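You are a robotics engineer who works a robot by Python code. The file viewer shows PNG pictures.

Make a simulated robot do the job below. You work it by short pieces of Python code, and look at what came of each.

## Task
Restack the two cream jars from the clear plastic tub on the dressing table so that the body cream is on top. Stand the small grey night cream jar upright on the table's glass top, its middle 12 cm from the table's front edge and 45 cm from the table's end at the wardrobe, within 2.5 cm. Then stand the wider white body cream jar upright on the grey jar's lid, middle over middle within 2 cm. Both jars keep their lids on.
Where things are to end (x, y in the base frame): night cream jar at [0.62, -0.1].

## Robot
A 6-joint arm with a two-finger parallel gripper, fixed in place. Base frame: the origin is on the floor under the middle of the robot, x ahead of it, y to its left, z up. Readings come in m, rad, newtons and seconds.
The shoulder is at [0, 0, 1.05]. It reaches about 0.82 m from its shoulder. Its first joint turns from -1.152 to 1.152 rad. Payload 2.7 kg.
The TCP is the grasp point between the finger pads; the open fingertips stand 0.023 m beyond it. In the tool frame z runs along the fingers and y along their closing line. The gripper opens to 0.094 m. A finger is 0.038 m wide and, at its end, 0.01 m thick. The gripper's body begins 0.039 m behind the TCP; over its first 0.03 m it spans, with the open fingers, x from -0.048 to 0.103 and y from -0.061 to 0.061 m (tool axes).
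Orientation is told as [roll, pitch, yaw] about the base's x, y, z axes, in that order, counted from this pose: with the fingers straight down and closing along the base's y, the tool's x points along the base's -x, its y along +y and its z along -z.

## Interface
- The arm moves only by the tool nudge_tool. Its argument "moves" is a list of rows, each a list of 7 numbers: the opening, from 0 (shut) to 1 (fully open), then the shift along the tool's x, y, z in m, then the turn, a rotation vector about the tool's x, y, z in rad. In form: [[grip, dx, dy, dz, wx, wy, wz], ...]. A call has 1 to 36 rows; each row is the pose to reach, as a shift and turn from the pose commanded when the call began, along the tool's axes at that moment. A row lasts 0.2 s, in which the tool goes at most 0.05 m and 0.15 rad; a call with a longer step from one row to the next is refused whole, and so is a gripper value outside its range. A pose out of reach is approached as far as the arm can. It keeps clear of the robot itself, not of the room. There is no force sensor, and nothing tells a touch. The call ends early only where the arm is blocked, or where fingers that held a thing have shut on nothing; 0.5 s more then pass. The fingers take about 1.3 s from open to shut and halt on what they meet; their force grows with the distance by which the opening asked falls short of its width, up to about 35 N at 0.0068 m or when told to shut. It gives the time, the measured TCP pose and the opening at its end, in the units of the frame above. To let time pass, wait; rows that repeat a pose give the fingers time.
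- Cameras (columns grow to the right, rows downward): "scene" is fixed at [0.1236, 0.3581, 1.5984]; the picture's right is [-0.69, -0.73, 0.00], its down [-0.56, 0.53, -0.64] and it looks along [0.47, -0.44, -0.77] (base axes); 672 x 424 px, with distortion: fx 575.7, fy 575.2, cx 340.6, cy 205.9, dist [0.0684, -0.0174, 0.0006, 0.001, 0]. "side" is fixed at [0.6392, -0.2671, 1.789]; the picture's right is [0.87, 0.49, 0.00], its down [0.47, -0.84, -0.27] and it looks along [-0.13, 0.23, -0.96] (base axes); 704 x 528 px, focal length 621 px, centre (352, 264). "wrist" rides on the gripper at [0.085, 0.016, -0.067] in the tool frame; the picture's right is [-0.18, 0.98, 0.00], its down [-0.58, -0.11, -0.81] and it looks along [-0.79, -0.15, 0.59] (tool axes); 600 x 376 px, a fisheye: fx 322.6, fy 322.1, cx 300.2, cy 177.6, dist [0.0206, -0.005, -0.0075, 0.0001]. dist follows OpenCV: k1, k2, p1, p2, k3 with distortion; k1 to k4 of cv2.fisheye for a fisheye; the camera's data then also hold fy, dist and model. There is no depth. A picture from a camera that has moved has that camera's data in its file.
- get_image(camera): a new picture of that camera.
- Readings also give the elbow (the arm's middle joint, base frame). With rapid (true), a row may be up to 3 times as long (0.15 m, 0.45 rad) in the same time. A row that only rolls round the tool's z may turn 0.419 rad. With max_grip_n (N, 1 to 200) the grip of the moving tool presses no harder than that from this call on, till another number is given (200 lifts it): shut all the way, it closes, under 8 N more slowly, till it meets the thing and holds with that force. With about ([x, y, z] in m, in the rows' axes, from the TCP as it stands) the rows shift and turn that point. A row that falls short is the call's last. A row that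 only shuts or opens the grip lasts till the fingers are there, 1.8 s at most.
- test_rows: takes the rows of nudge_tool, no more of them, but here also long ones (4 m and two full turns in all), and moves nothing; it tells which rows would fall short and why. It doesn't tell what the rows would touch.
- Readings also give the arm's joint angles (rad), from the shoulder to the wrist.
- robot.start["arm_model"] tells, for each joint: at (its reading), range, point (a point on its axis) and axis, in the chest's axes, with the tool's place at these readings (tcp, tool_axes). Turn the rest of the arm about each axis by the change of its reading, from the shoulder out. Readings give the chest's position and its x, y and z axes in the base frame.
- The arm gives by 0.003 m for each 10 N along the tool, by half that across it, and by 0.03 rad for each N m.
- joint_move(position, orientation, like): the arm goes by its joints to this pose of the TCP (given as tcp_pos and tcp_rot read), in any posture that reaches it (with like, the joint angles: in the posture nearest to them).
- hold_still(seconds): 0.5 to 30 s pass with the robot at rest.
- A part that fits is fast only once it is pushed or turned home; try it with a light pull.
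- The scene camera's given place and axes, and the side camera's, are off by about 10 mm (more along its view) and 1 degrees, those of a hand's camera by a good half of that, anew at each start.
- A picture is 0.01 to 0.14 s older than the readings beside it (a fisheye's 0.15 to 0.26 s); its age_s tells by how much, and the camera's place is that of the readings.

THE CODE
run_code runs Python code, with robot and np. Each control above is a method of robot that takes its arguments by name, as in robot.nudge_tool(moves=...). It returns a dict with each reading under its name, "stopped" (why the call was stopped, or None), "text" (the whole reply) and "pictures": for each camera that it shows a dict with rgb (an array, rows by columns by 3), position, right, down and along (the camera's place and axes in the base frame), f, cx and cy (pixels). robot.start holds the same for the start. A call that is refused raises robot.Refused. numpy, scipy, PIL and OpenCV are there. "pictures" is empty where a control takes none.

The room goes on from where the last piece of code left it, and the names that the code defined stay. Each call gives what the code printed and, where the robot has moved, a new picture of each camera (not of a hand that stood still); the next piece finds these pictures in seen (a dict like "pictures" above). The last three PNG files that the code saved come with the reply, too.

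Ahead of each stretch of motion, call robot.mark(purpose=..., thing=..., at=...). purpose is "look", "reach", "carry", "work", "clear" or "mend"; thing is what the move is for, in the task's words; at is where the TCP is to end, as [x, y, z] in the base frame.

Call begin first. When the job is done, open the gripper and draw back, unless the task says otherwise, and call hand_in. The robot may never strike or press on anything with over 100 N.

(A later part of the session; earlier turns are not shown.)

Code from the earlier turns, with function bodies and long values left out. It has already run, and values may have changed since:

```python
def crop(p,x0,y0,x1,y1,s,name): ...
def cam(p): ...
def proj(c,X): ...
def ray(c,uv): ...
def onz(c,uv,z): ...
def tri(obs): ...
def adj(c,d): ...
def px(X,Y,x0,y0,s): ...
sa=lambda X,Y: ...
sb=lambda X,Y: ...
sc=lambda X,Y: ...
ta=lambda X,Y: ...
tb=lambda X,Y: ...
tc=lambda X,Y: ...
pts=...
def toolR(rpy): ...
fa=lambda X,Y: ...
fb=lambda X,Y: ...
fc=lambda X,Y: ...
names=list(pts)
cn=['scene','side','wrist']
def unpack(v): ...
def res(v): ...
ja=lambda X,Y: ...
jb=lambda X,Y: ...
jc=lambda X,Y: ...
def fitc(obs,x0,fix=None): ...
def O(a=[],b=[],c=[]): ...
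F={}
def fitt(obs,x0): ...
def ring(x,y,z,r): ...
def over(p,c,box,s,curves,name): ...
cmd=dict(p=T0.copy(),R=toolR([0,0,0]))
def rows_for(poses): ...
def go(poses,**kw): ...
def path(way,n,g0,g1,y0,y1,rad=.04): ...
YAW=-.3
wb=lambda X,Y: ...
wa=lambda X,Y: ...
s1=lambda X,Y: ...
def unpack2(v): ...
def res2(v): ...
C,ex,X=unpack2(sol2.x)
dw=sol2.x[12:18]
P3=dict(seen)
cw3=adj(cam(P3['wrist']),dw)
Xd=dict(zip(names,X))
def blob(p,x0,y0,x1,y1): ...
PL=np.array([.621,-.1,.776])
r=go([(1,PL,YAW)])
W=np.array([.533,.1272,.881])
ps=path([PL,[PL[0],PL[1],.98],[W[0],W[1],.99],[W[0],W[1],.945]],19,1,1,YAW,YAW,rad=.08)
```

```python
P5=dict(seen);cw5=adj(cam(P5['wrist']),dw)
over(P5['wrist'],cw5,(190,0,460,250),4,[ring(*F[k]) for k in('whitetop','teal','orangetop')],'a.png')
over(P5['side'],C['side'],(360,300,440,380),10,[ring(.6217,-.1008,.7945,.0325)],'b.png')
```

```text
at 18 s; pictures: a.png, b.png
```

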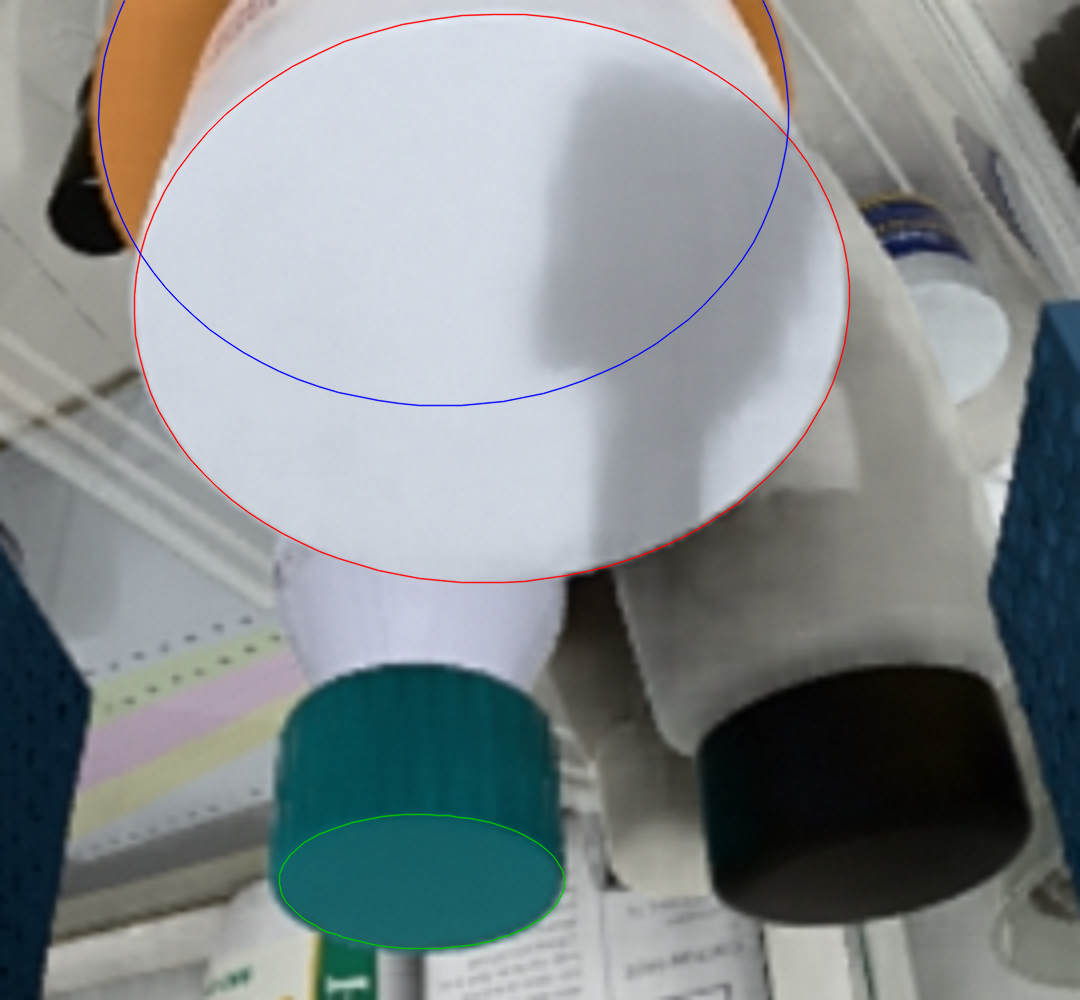

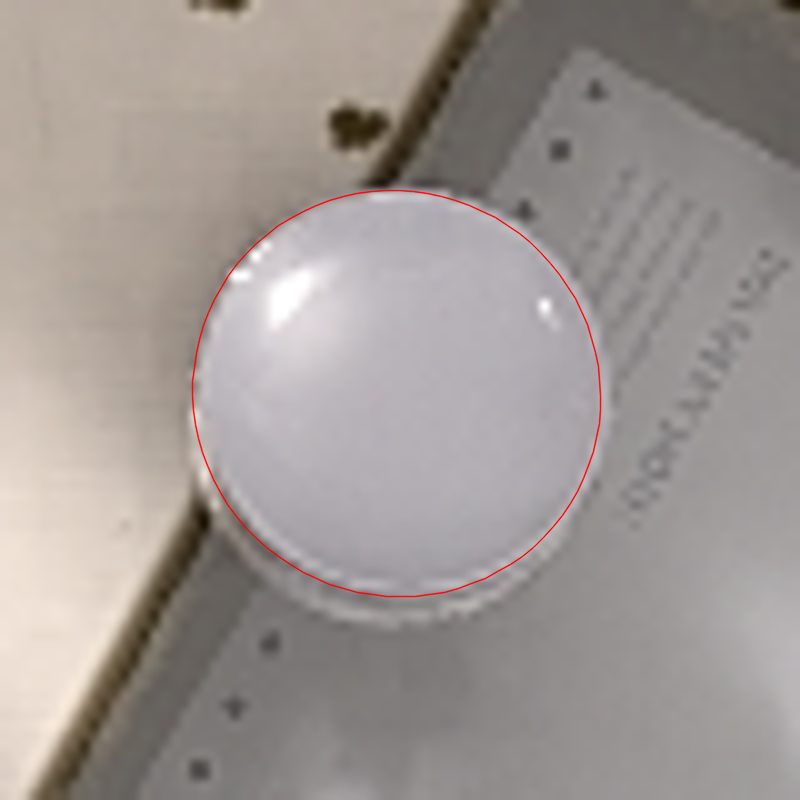

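```python
W=np.array([.533,.1268,.8815])
robot.mark(purpose='reach',thing='white body cream jar',at=W.tolist())
r6=go(path([cmd['p'],W],6,1,1,YAW,YAW)+[(0,W,YAW)],max_grip_n=20)
```

```text
{'stopped': None, 'clock': 21.4, 'tcp_pos': [0.5332, 0.127, 0.8809], 'tcp_rot': [0.005, 0.0, -0.3], 'gripper_width': 0.0754} aim [0.533  0.1268 0.8815]
at 21 s; pictures: scene, wrist, side
```

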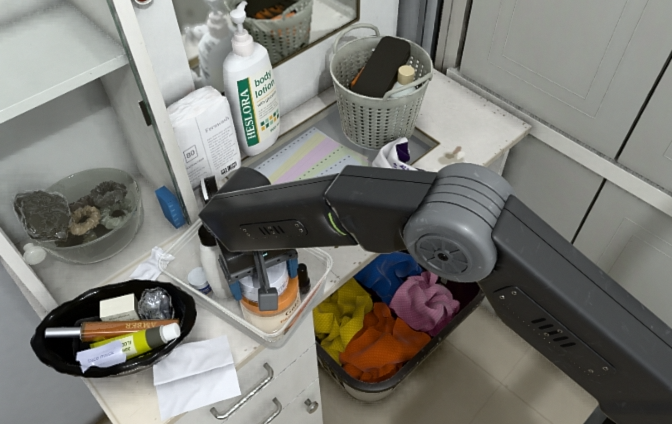

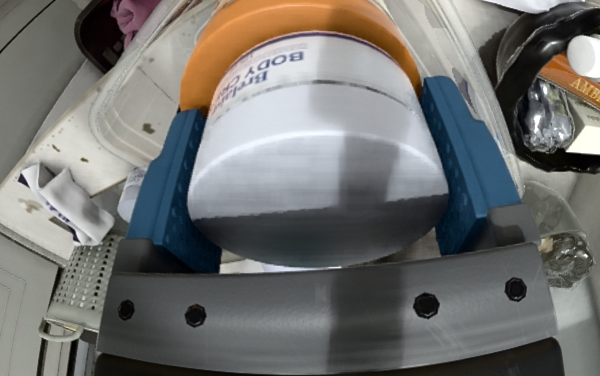

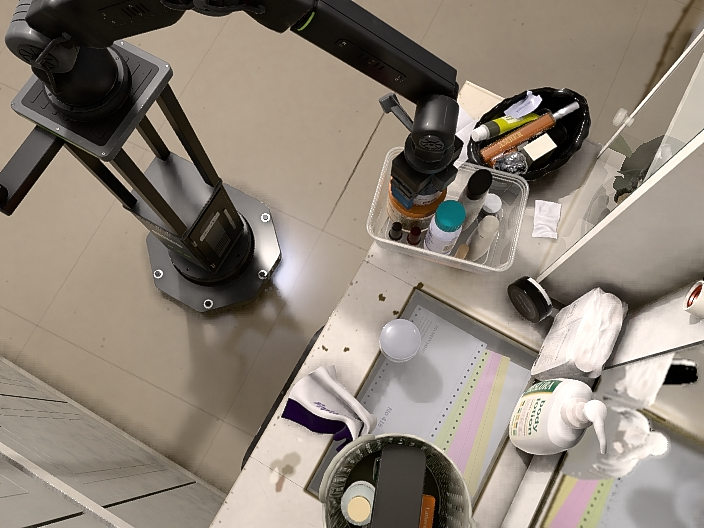

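```python
P6=dict(seen)
S=np.array([.6215,-.1008,.826])
robot.mark(purpose='carry',thing='white body cream jar',at=S.tolist())
ps=path([W,[W[0],W[1],.985],[S[0],S[1],.98],[S[0],S[1],.845]],23,0,0,YAW,YAW,rad=.06)
r7=go(ps)
```

```text
{'stopped': None, 'clock': 26.3, 'tcp_pos': [0.622, -0.1008, 0.8441], 'tcp_rot': [0.005, 0.0, -0.3], 'gripper_width': 0.0754} aim [ 0.6215 -0.1008  0.845 ]
at 26 s; pictures: scene, wrist, side
```

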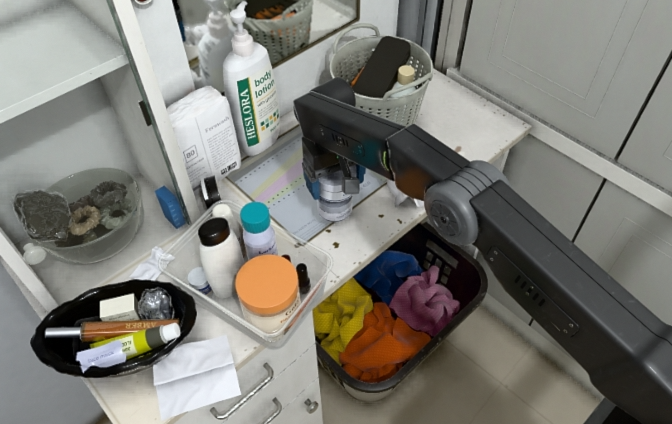

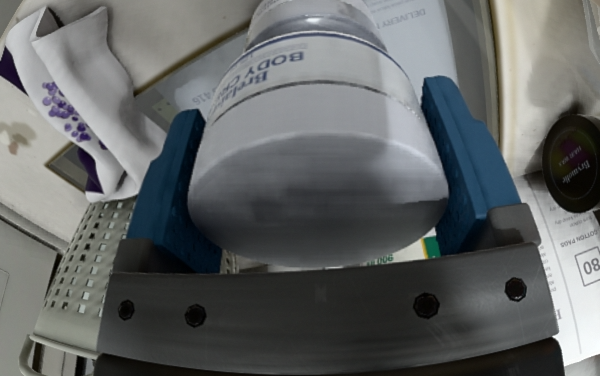

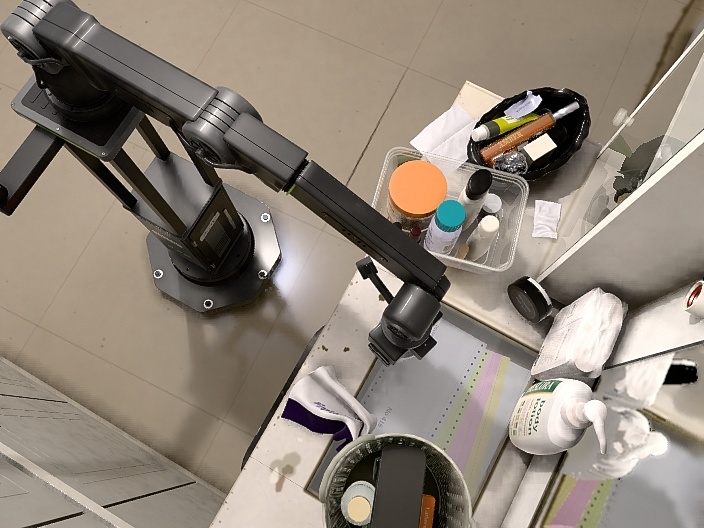

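```python
S=np.array([.6213,-.1008,.8262])
robot.mark(purpose='carry',thing='white body cream jar',at=S.tolist())
r8=go(path([cmd['p'],S],5,0,0,YAW,YAW))
```

```text
{'stopped': None, 'clock': 27.4, 'tcp_pos': [0.622, -0.0994, 0.8279], 'tcp_rot': [0.005, 0.0, -0.3], 'gripper_width': 0.0754} aim [ 0.6213 -0.1008  0.8262]
at 27 s; pictures: scene, wrist, side
```

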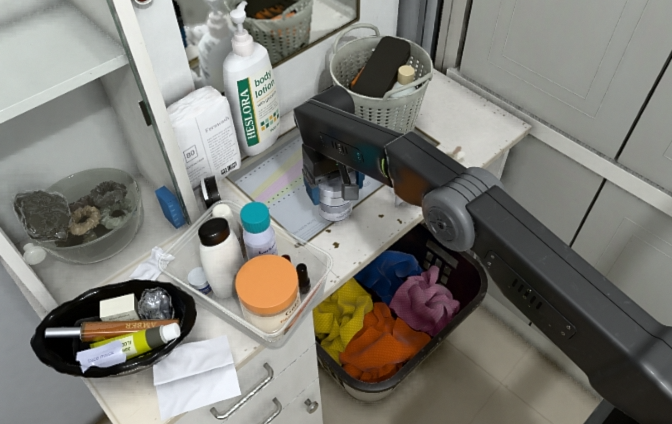

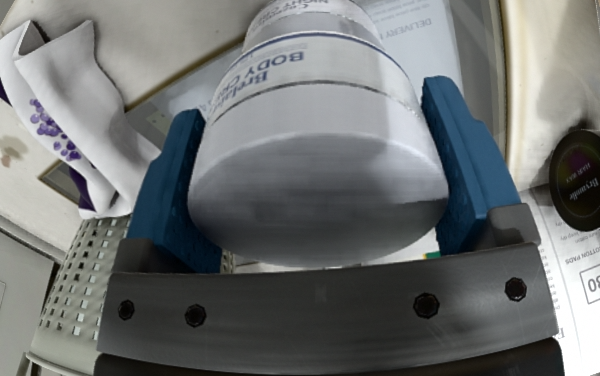

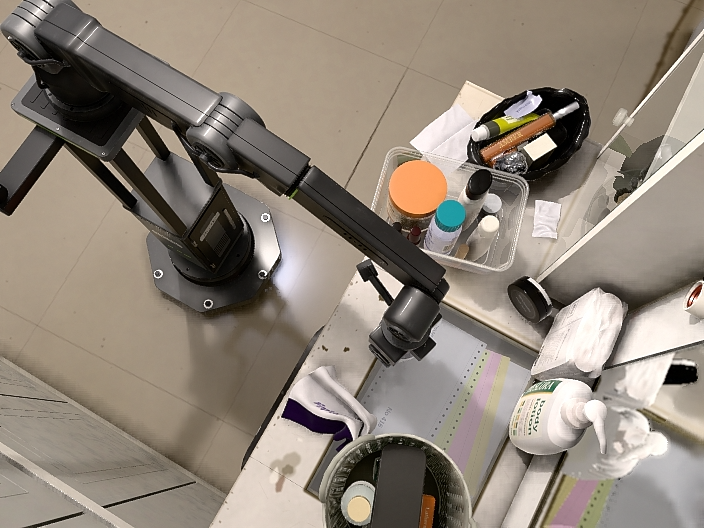

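```python
E=np.array([.50,-.1,1.06])
robot.mark(purpose='clear',thing='white body cream jar',at=E.tolist())
r=go([(1,S,YAW)])
assert r['gripper_width']>.09
r9=go(path([S,[S[0],S[1],.95],E],13,1,1,YAW,YAW,rad=.06))
P9=r9['pictures'] if r9['pictures'] else {n:robot.get_image(camera=n)['pictures'][n] for n in cn}
cur=[ring(.622,-.1,.8417,.0378),ring(.622,-.1,.749,.031)]
over(P9['scene'],C['scene'],(295,150,375,235),10,cur,'a.png')
over(P9['side'],C['side'],(360,300,440,380),10,cur[:1],'b.png')
```

```text
{'stopped': None, 'clock': 28.4, 'tcp_pos': [0.6222, -0.0998, 0.826], 'tcp_rot': [0.005, 0.0, -0.3], 'gripper_width': 0.0938} aim [ 0.6213 -0.1008  0.8262]
{'stopped': None, 'clock': 31.5, 'tcp_pos': [0.4999, -0.0999, 1.0592], 'tcp_rot': [0.005, 0.0, -0.3], 'gripper_width': 0.0938} aim [ 0.5  -0.1   1.06]
at 32 s; pictures: scene, wrist, side, a.png, b.png
```

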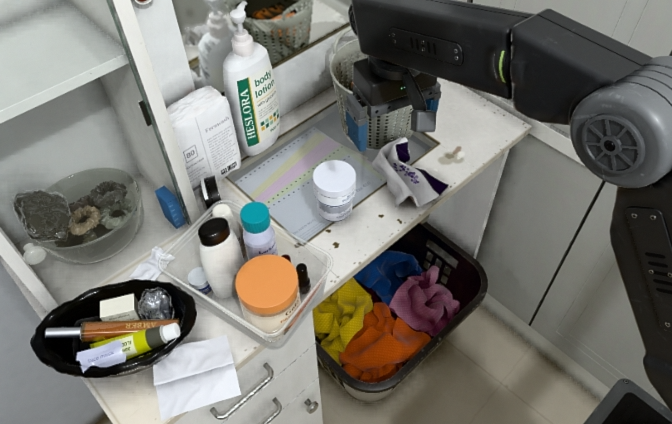

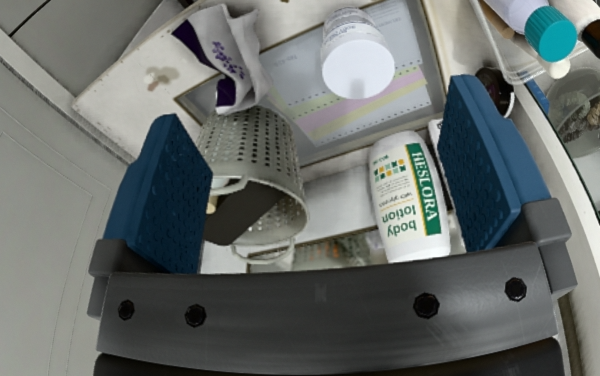

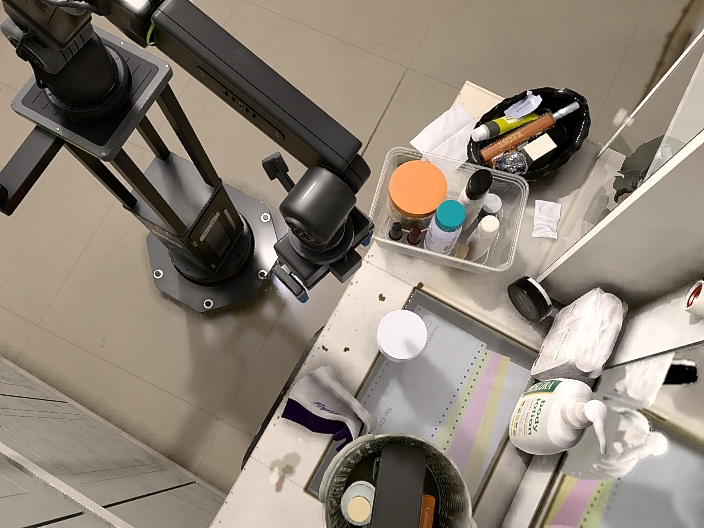

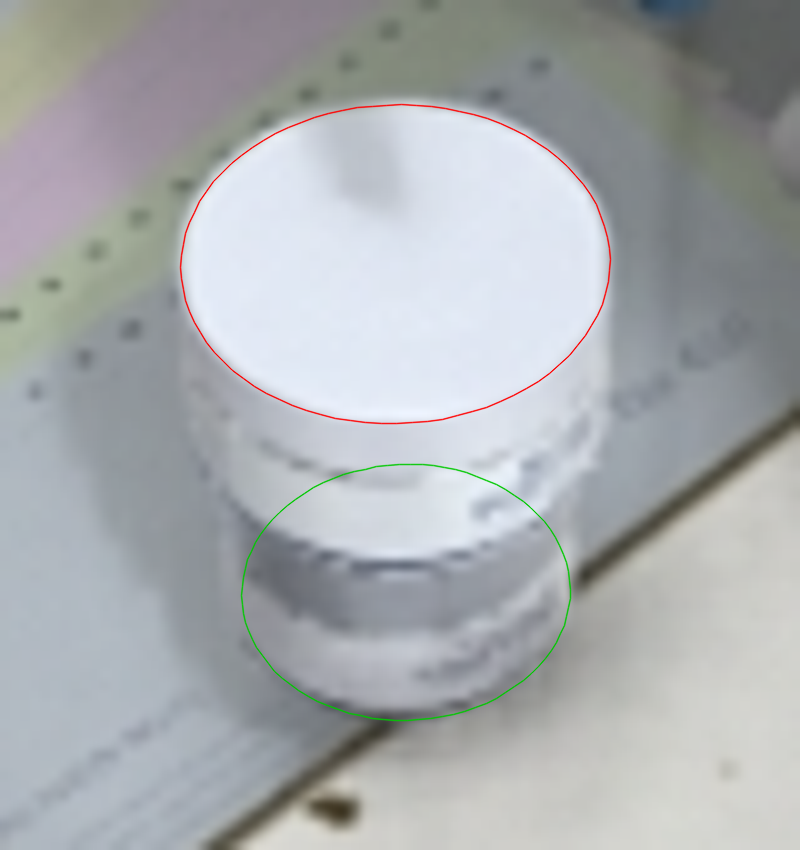

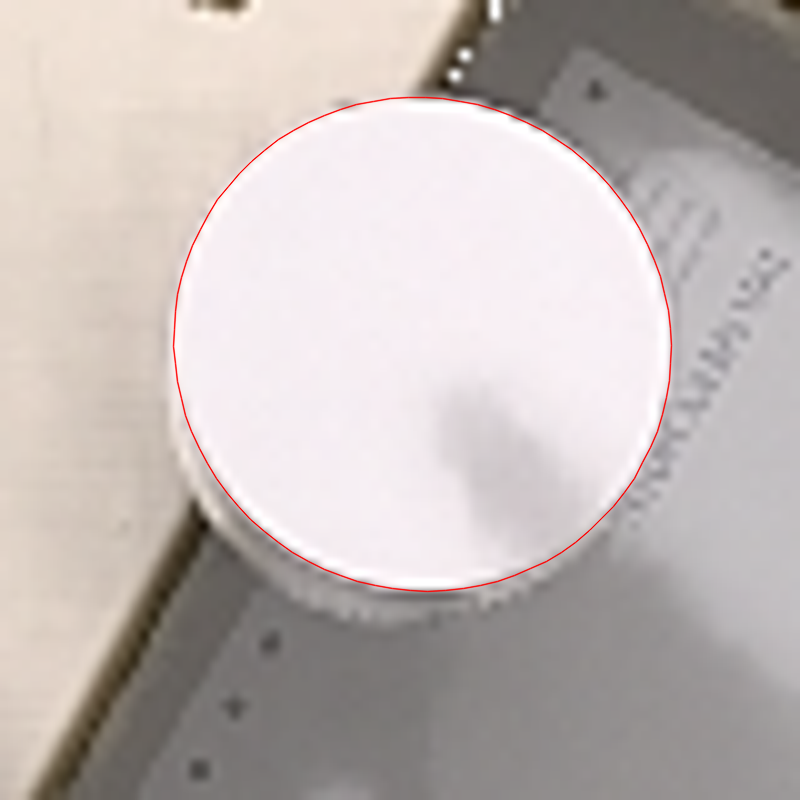

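Request:
hand_in()

```text
Handed in.
```

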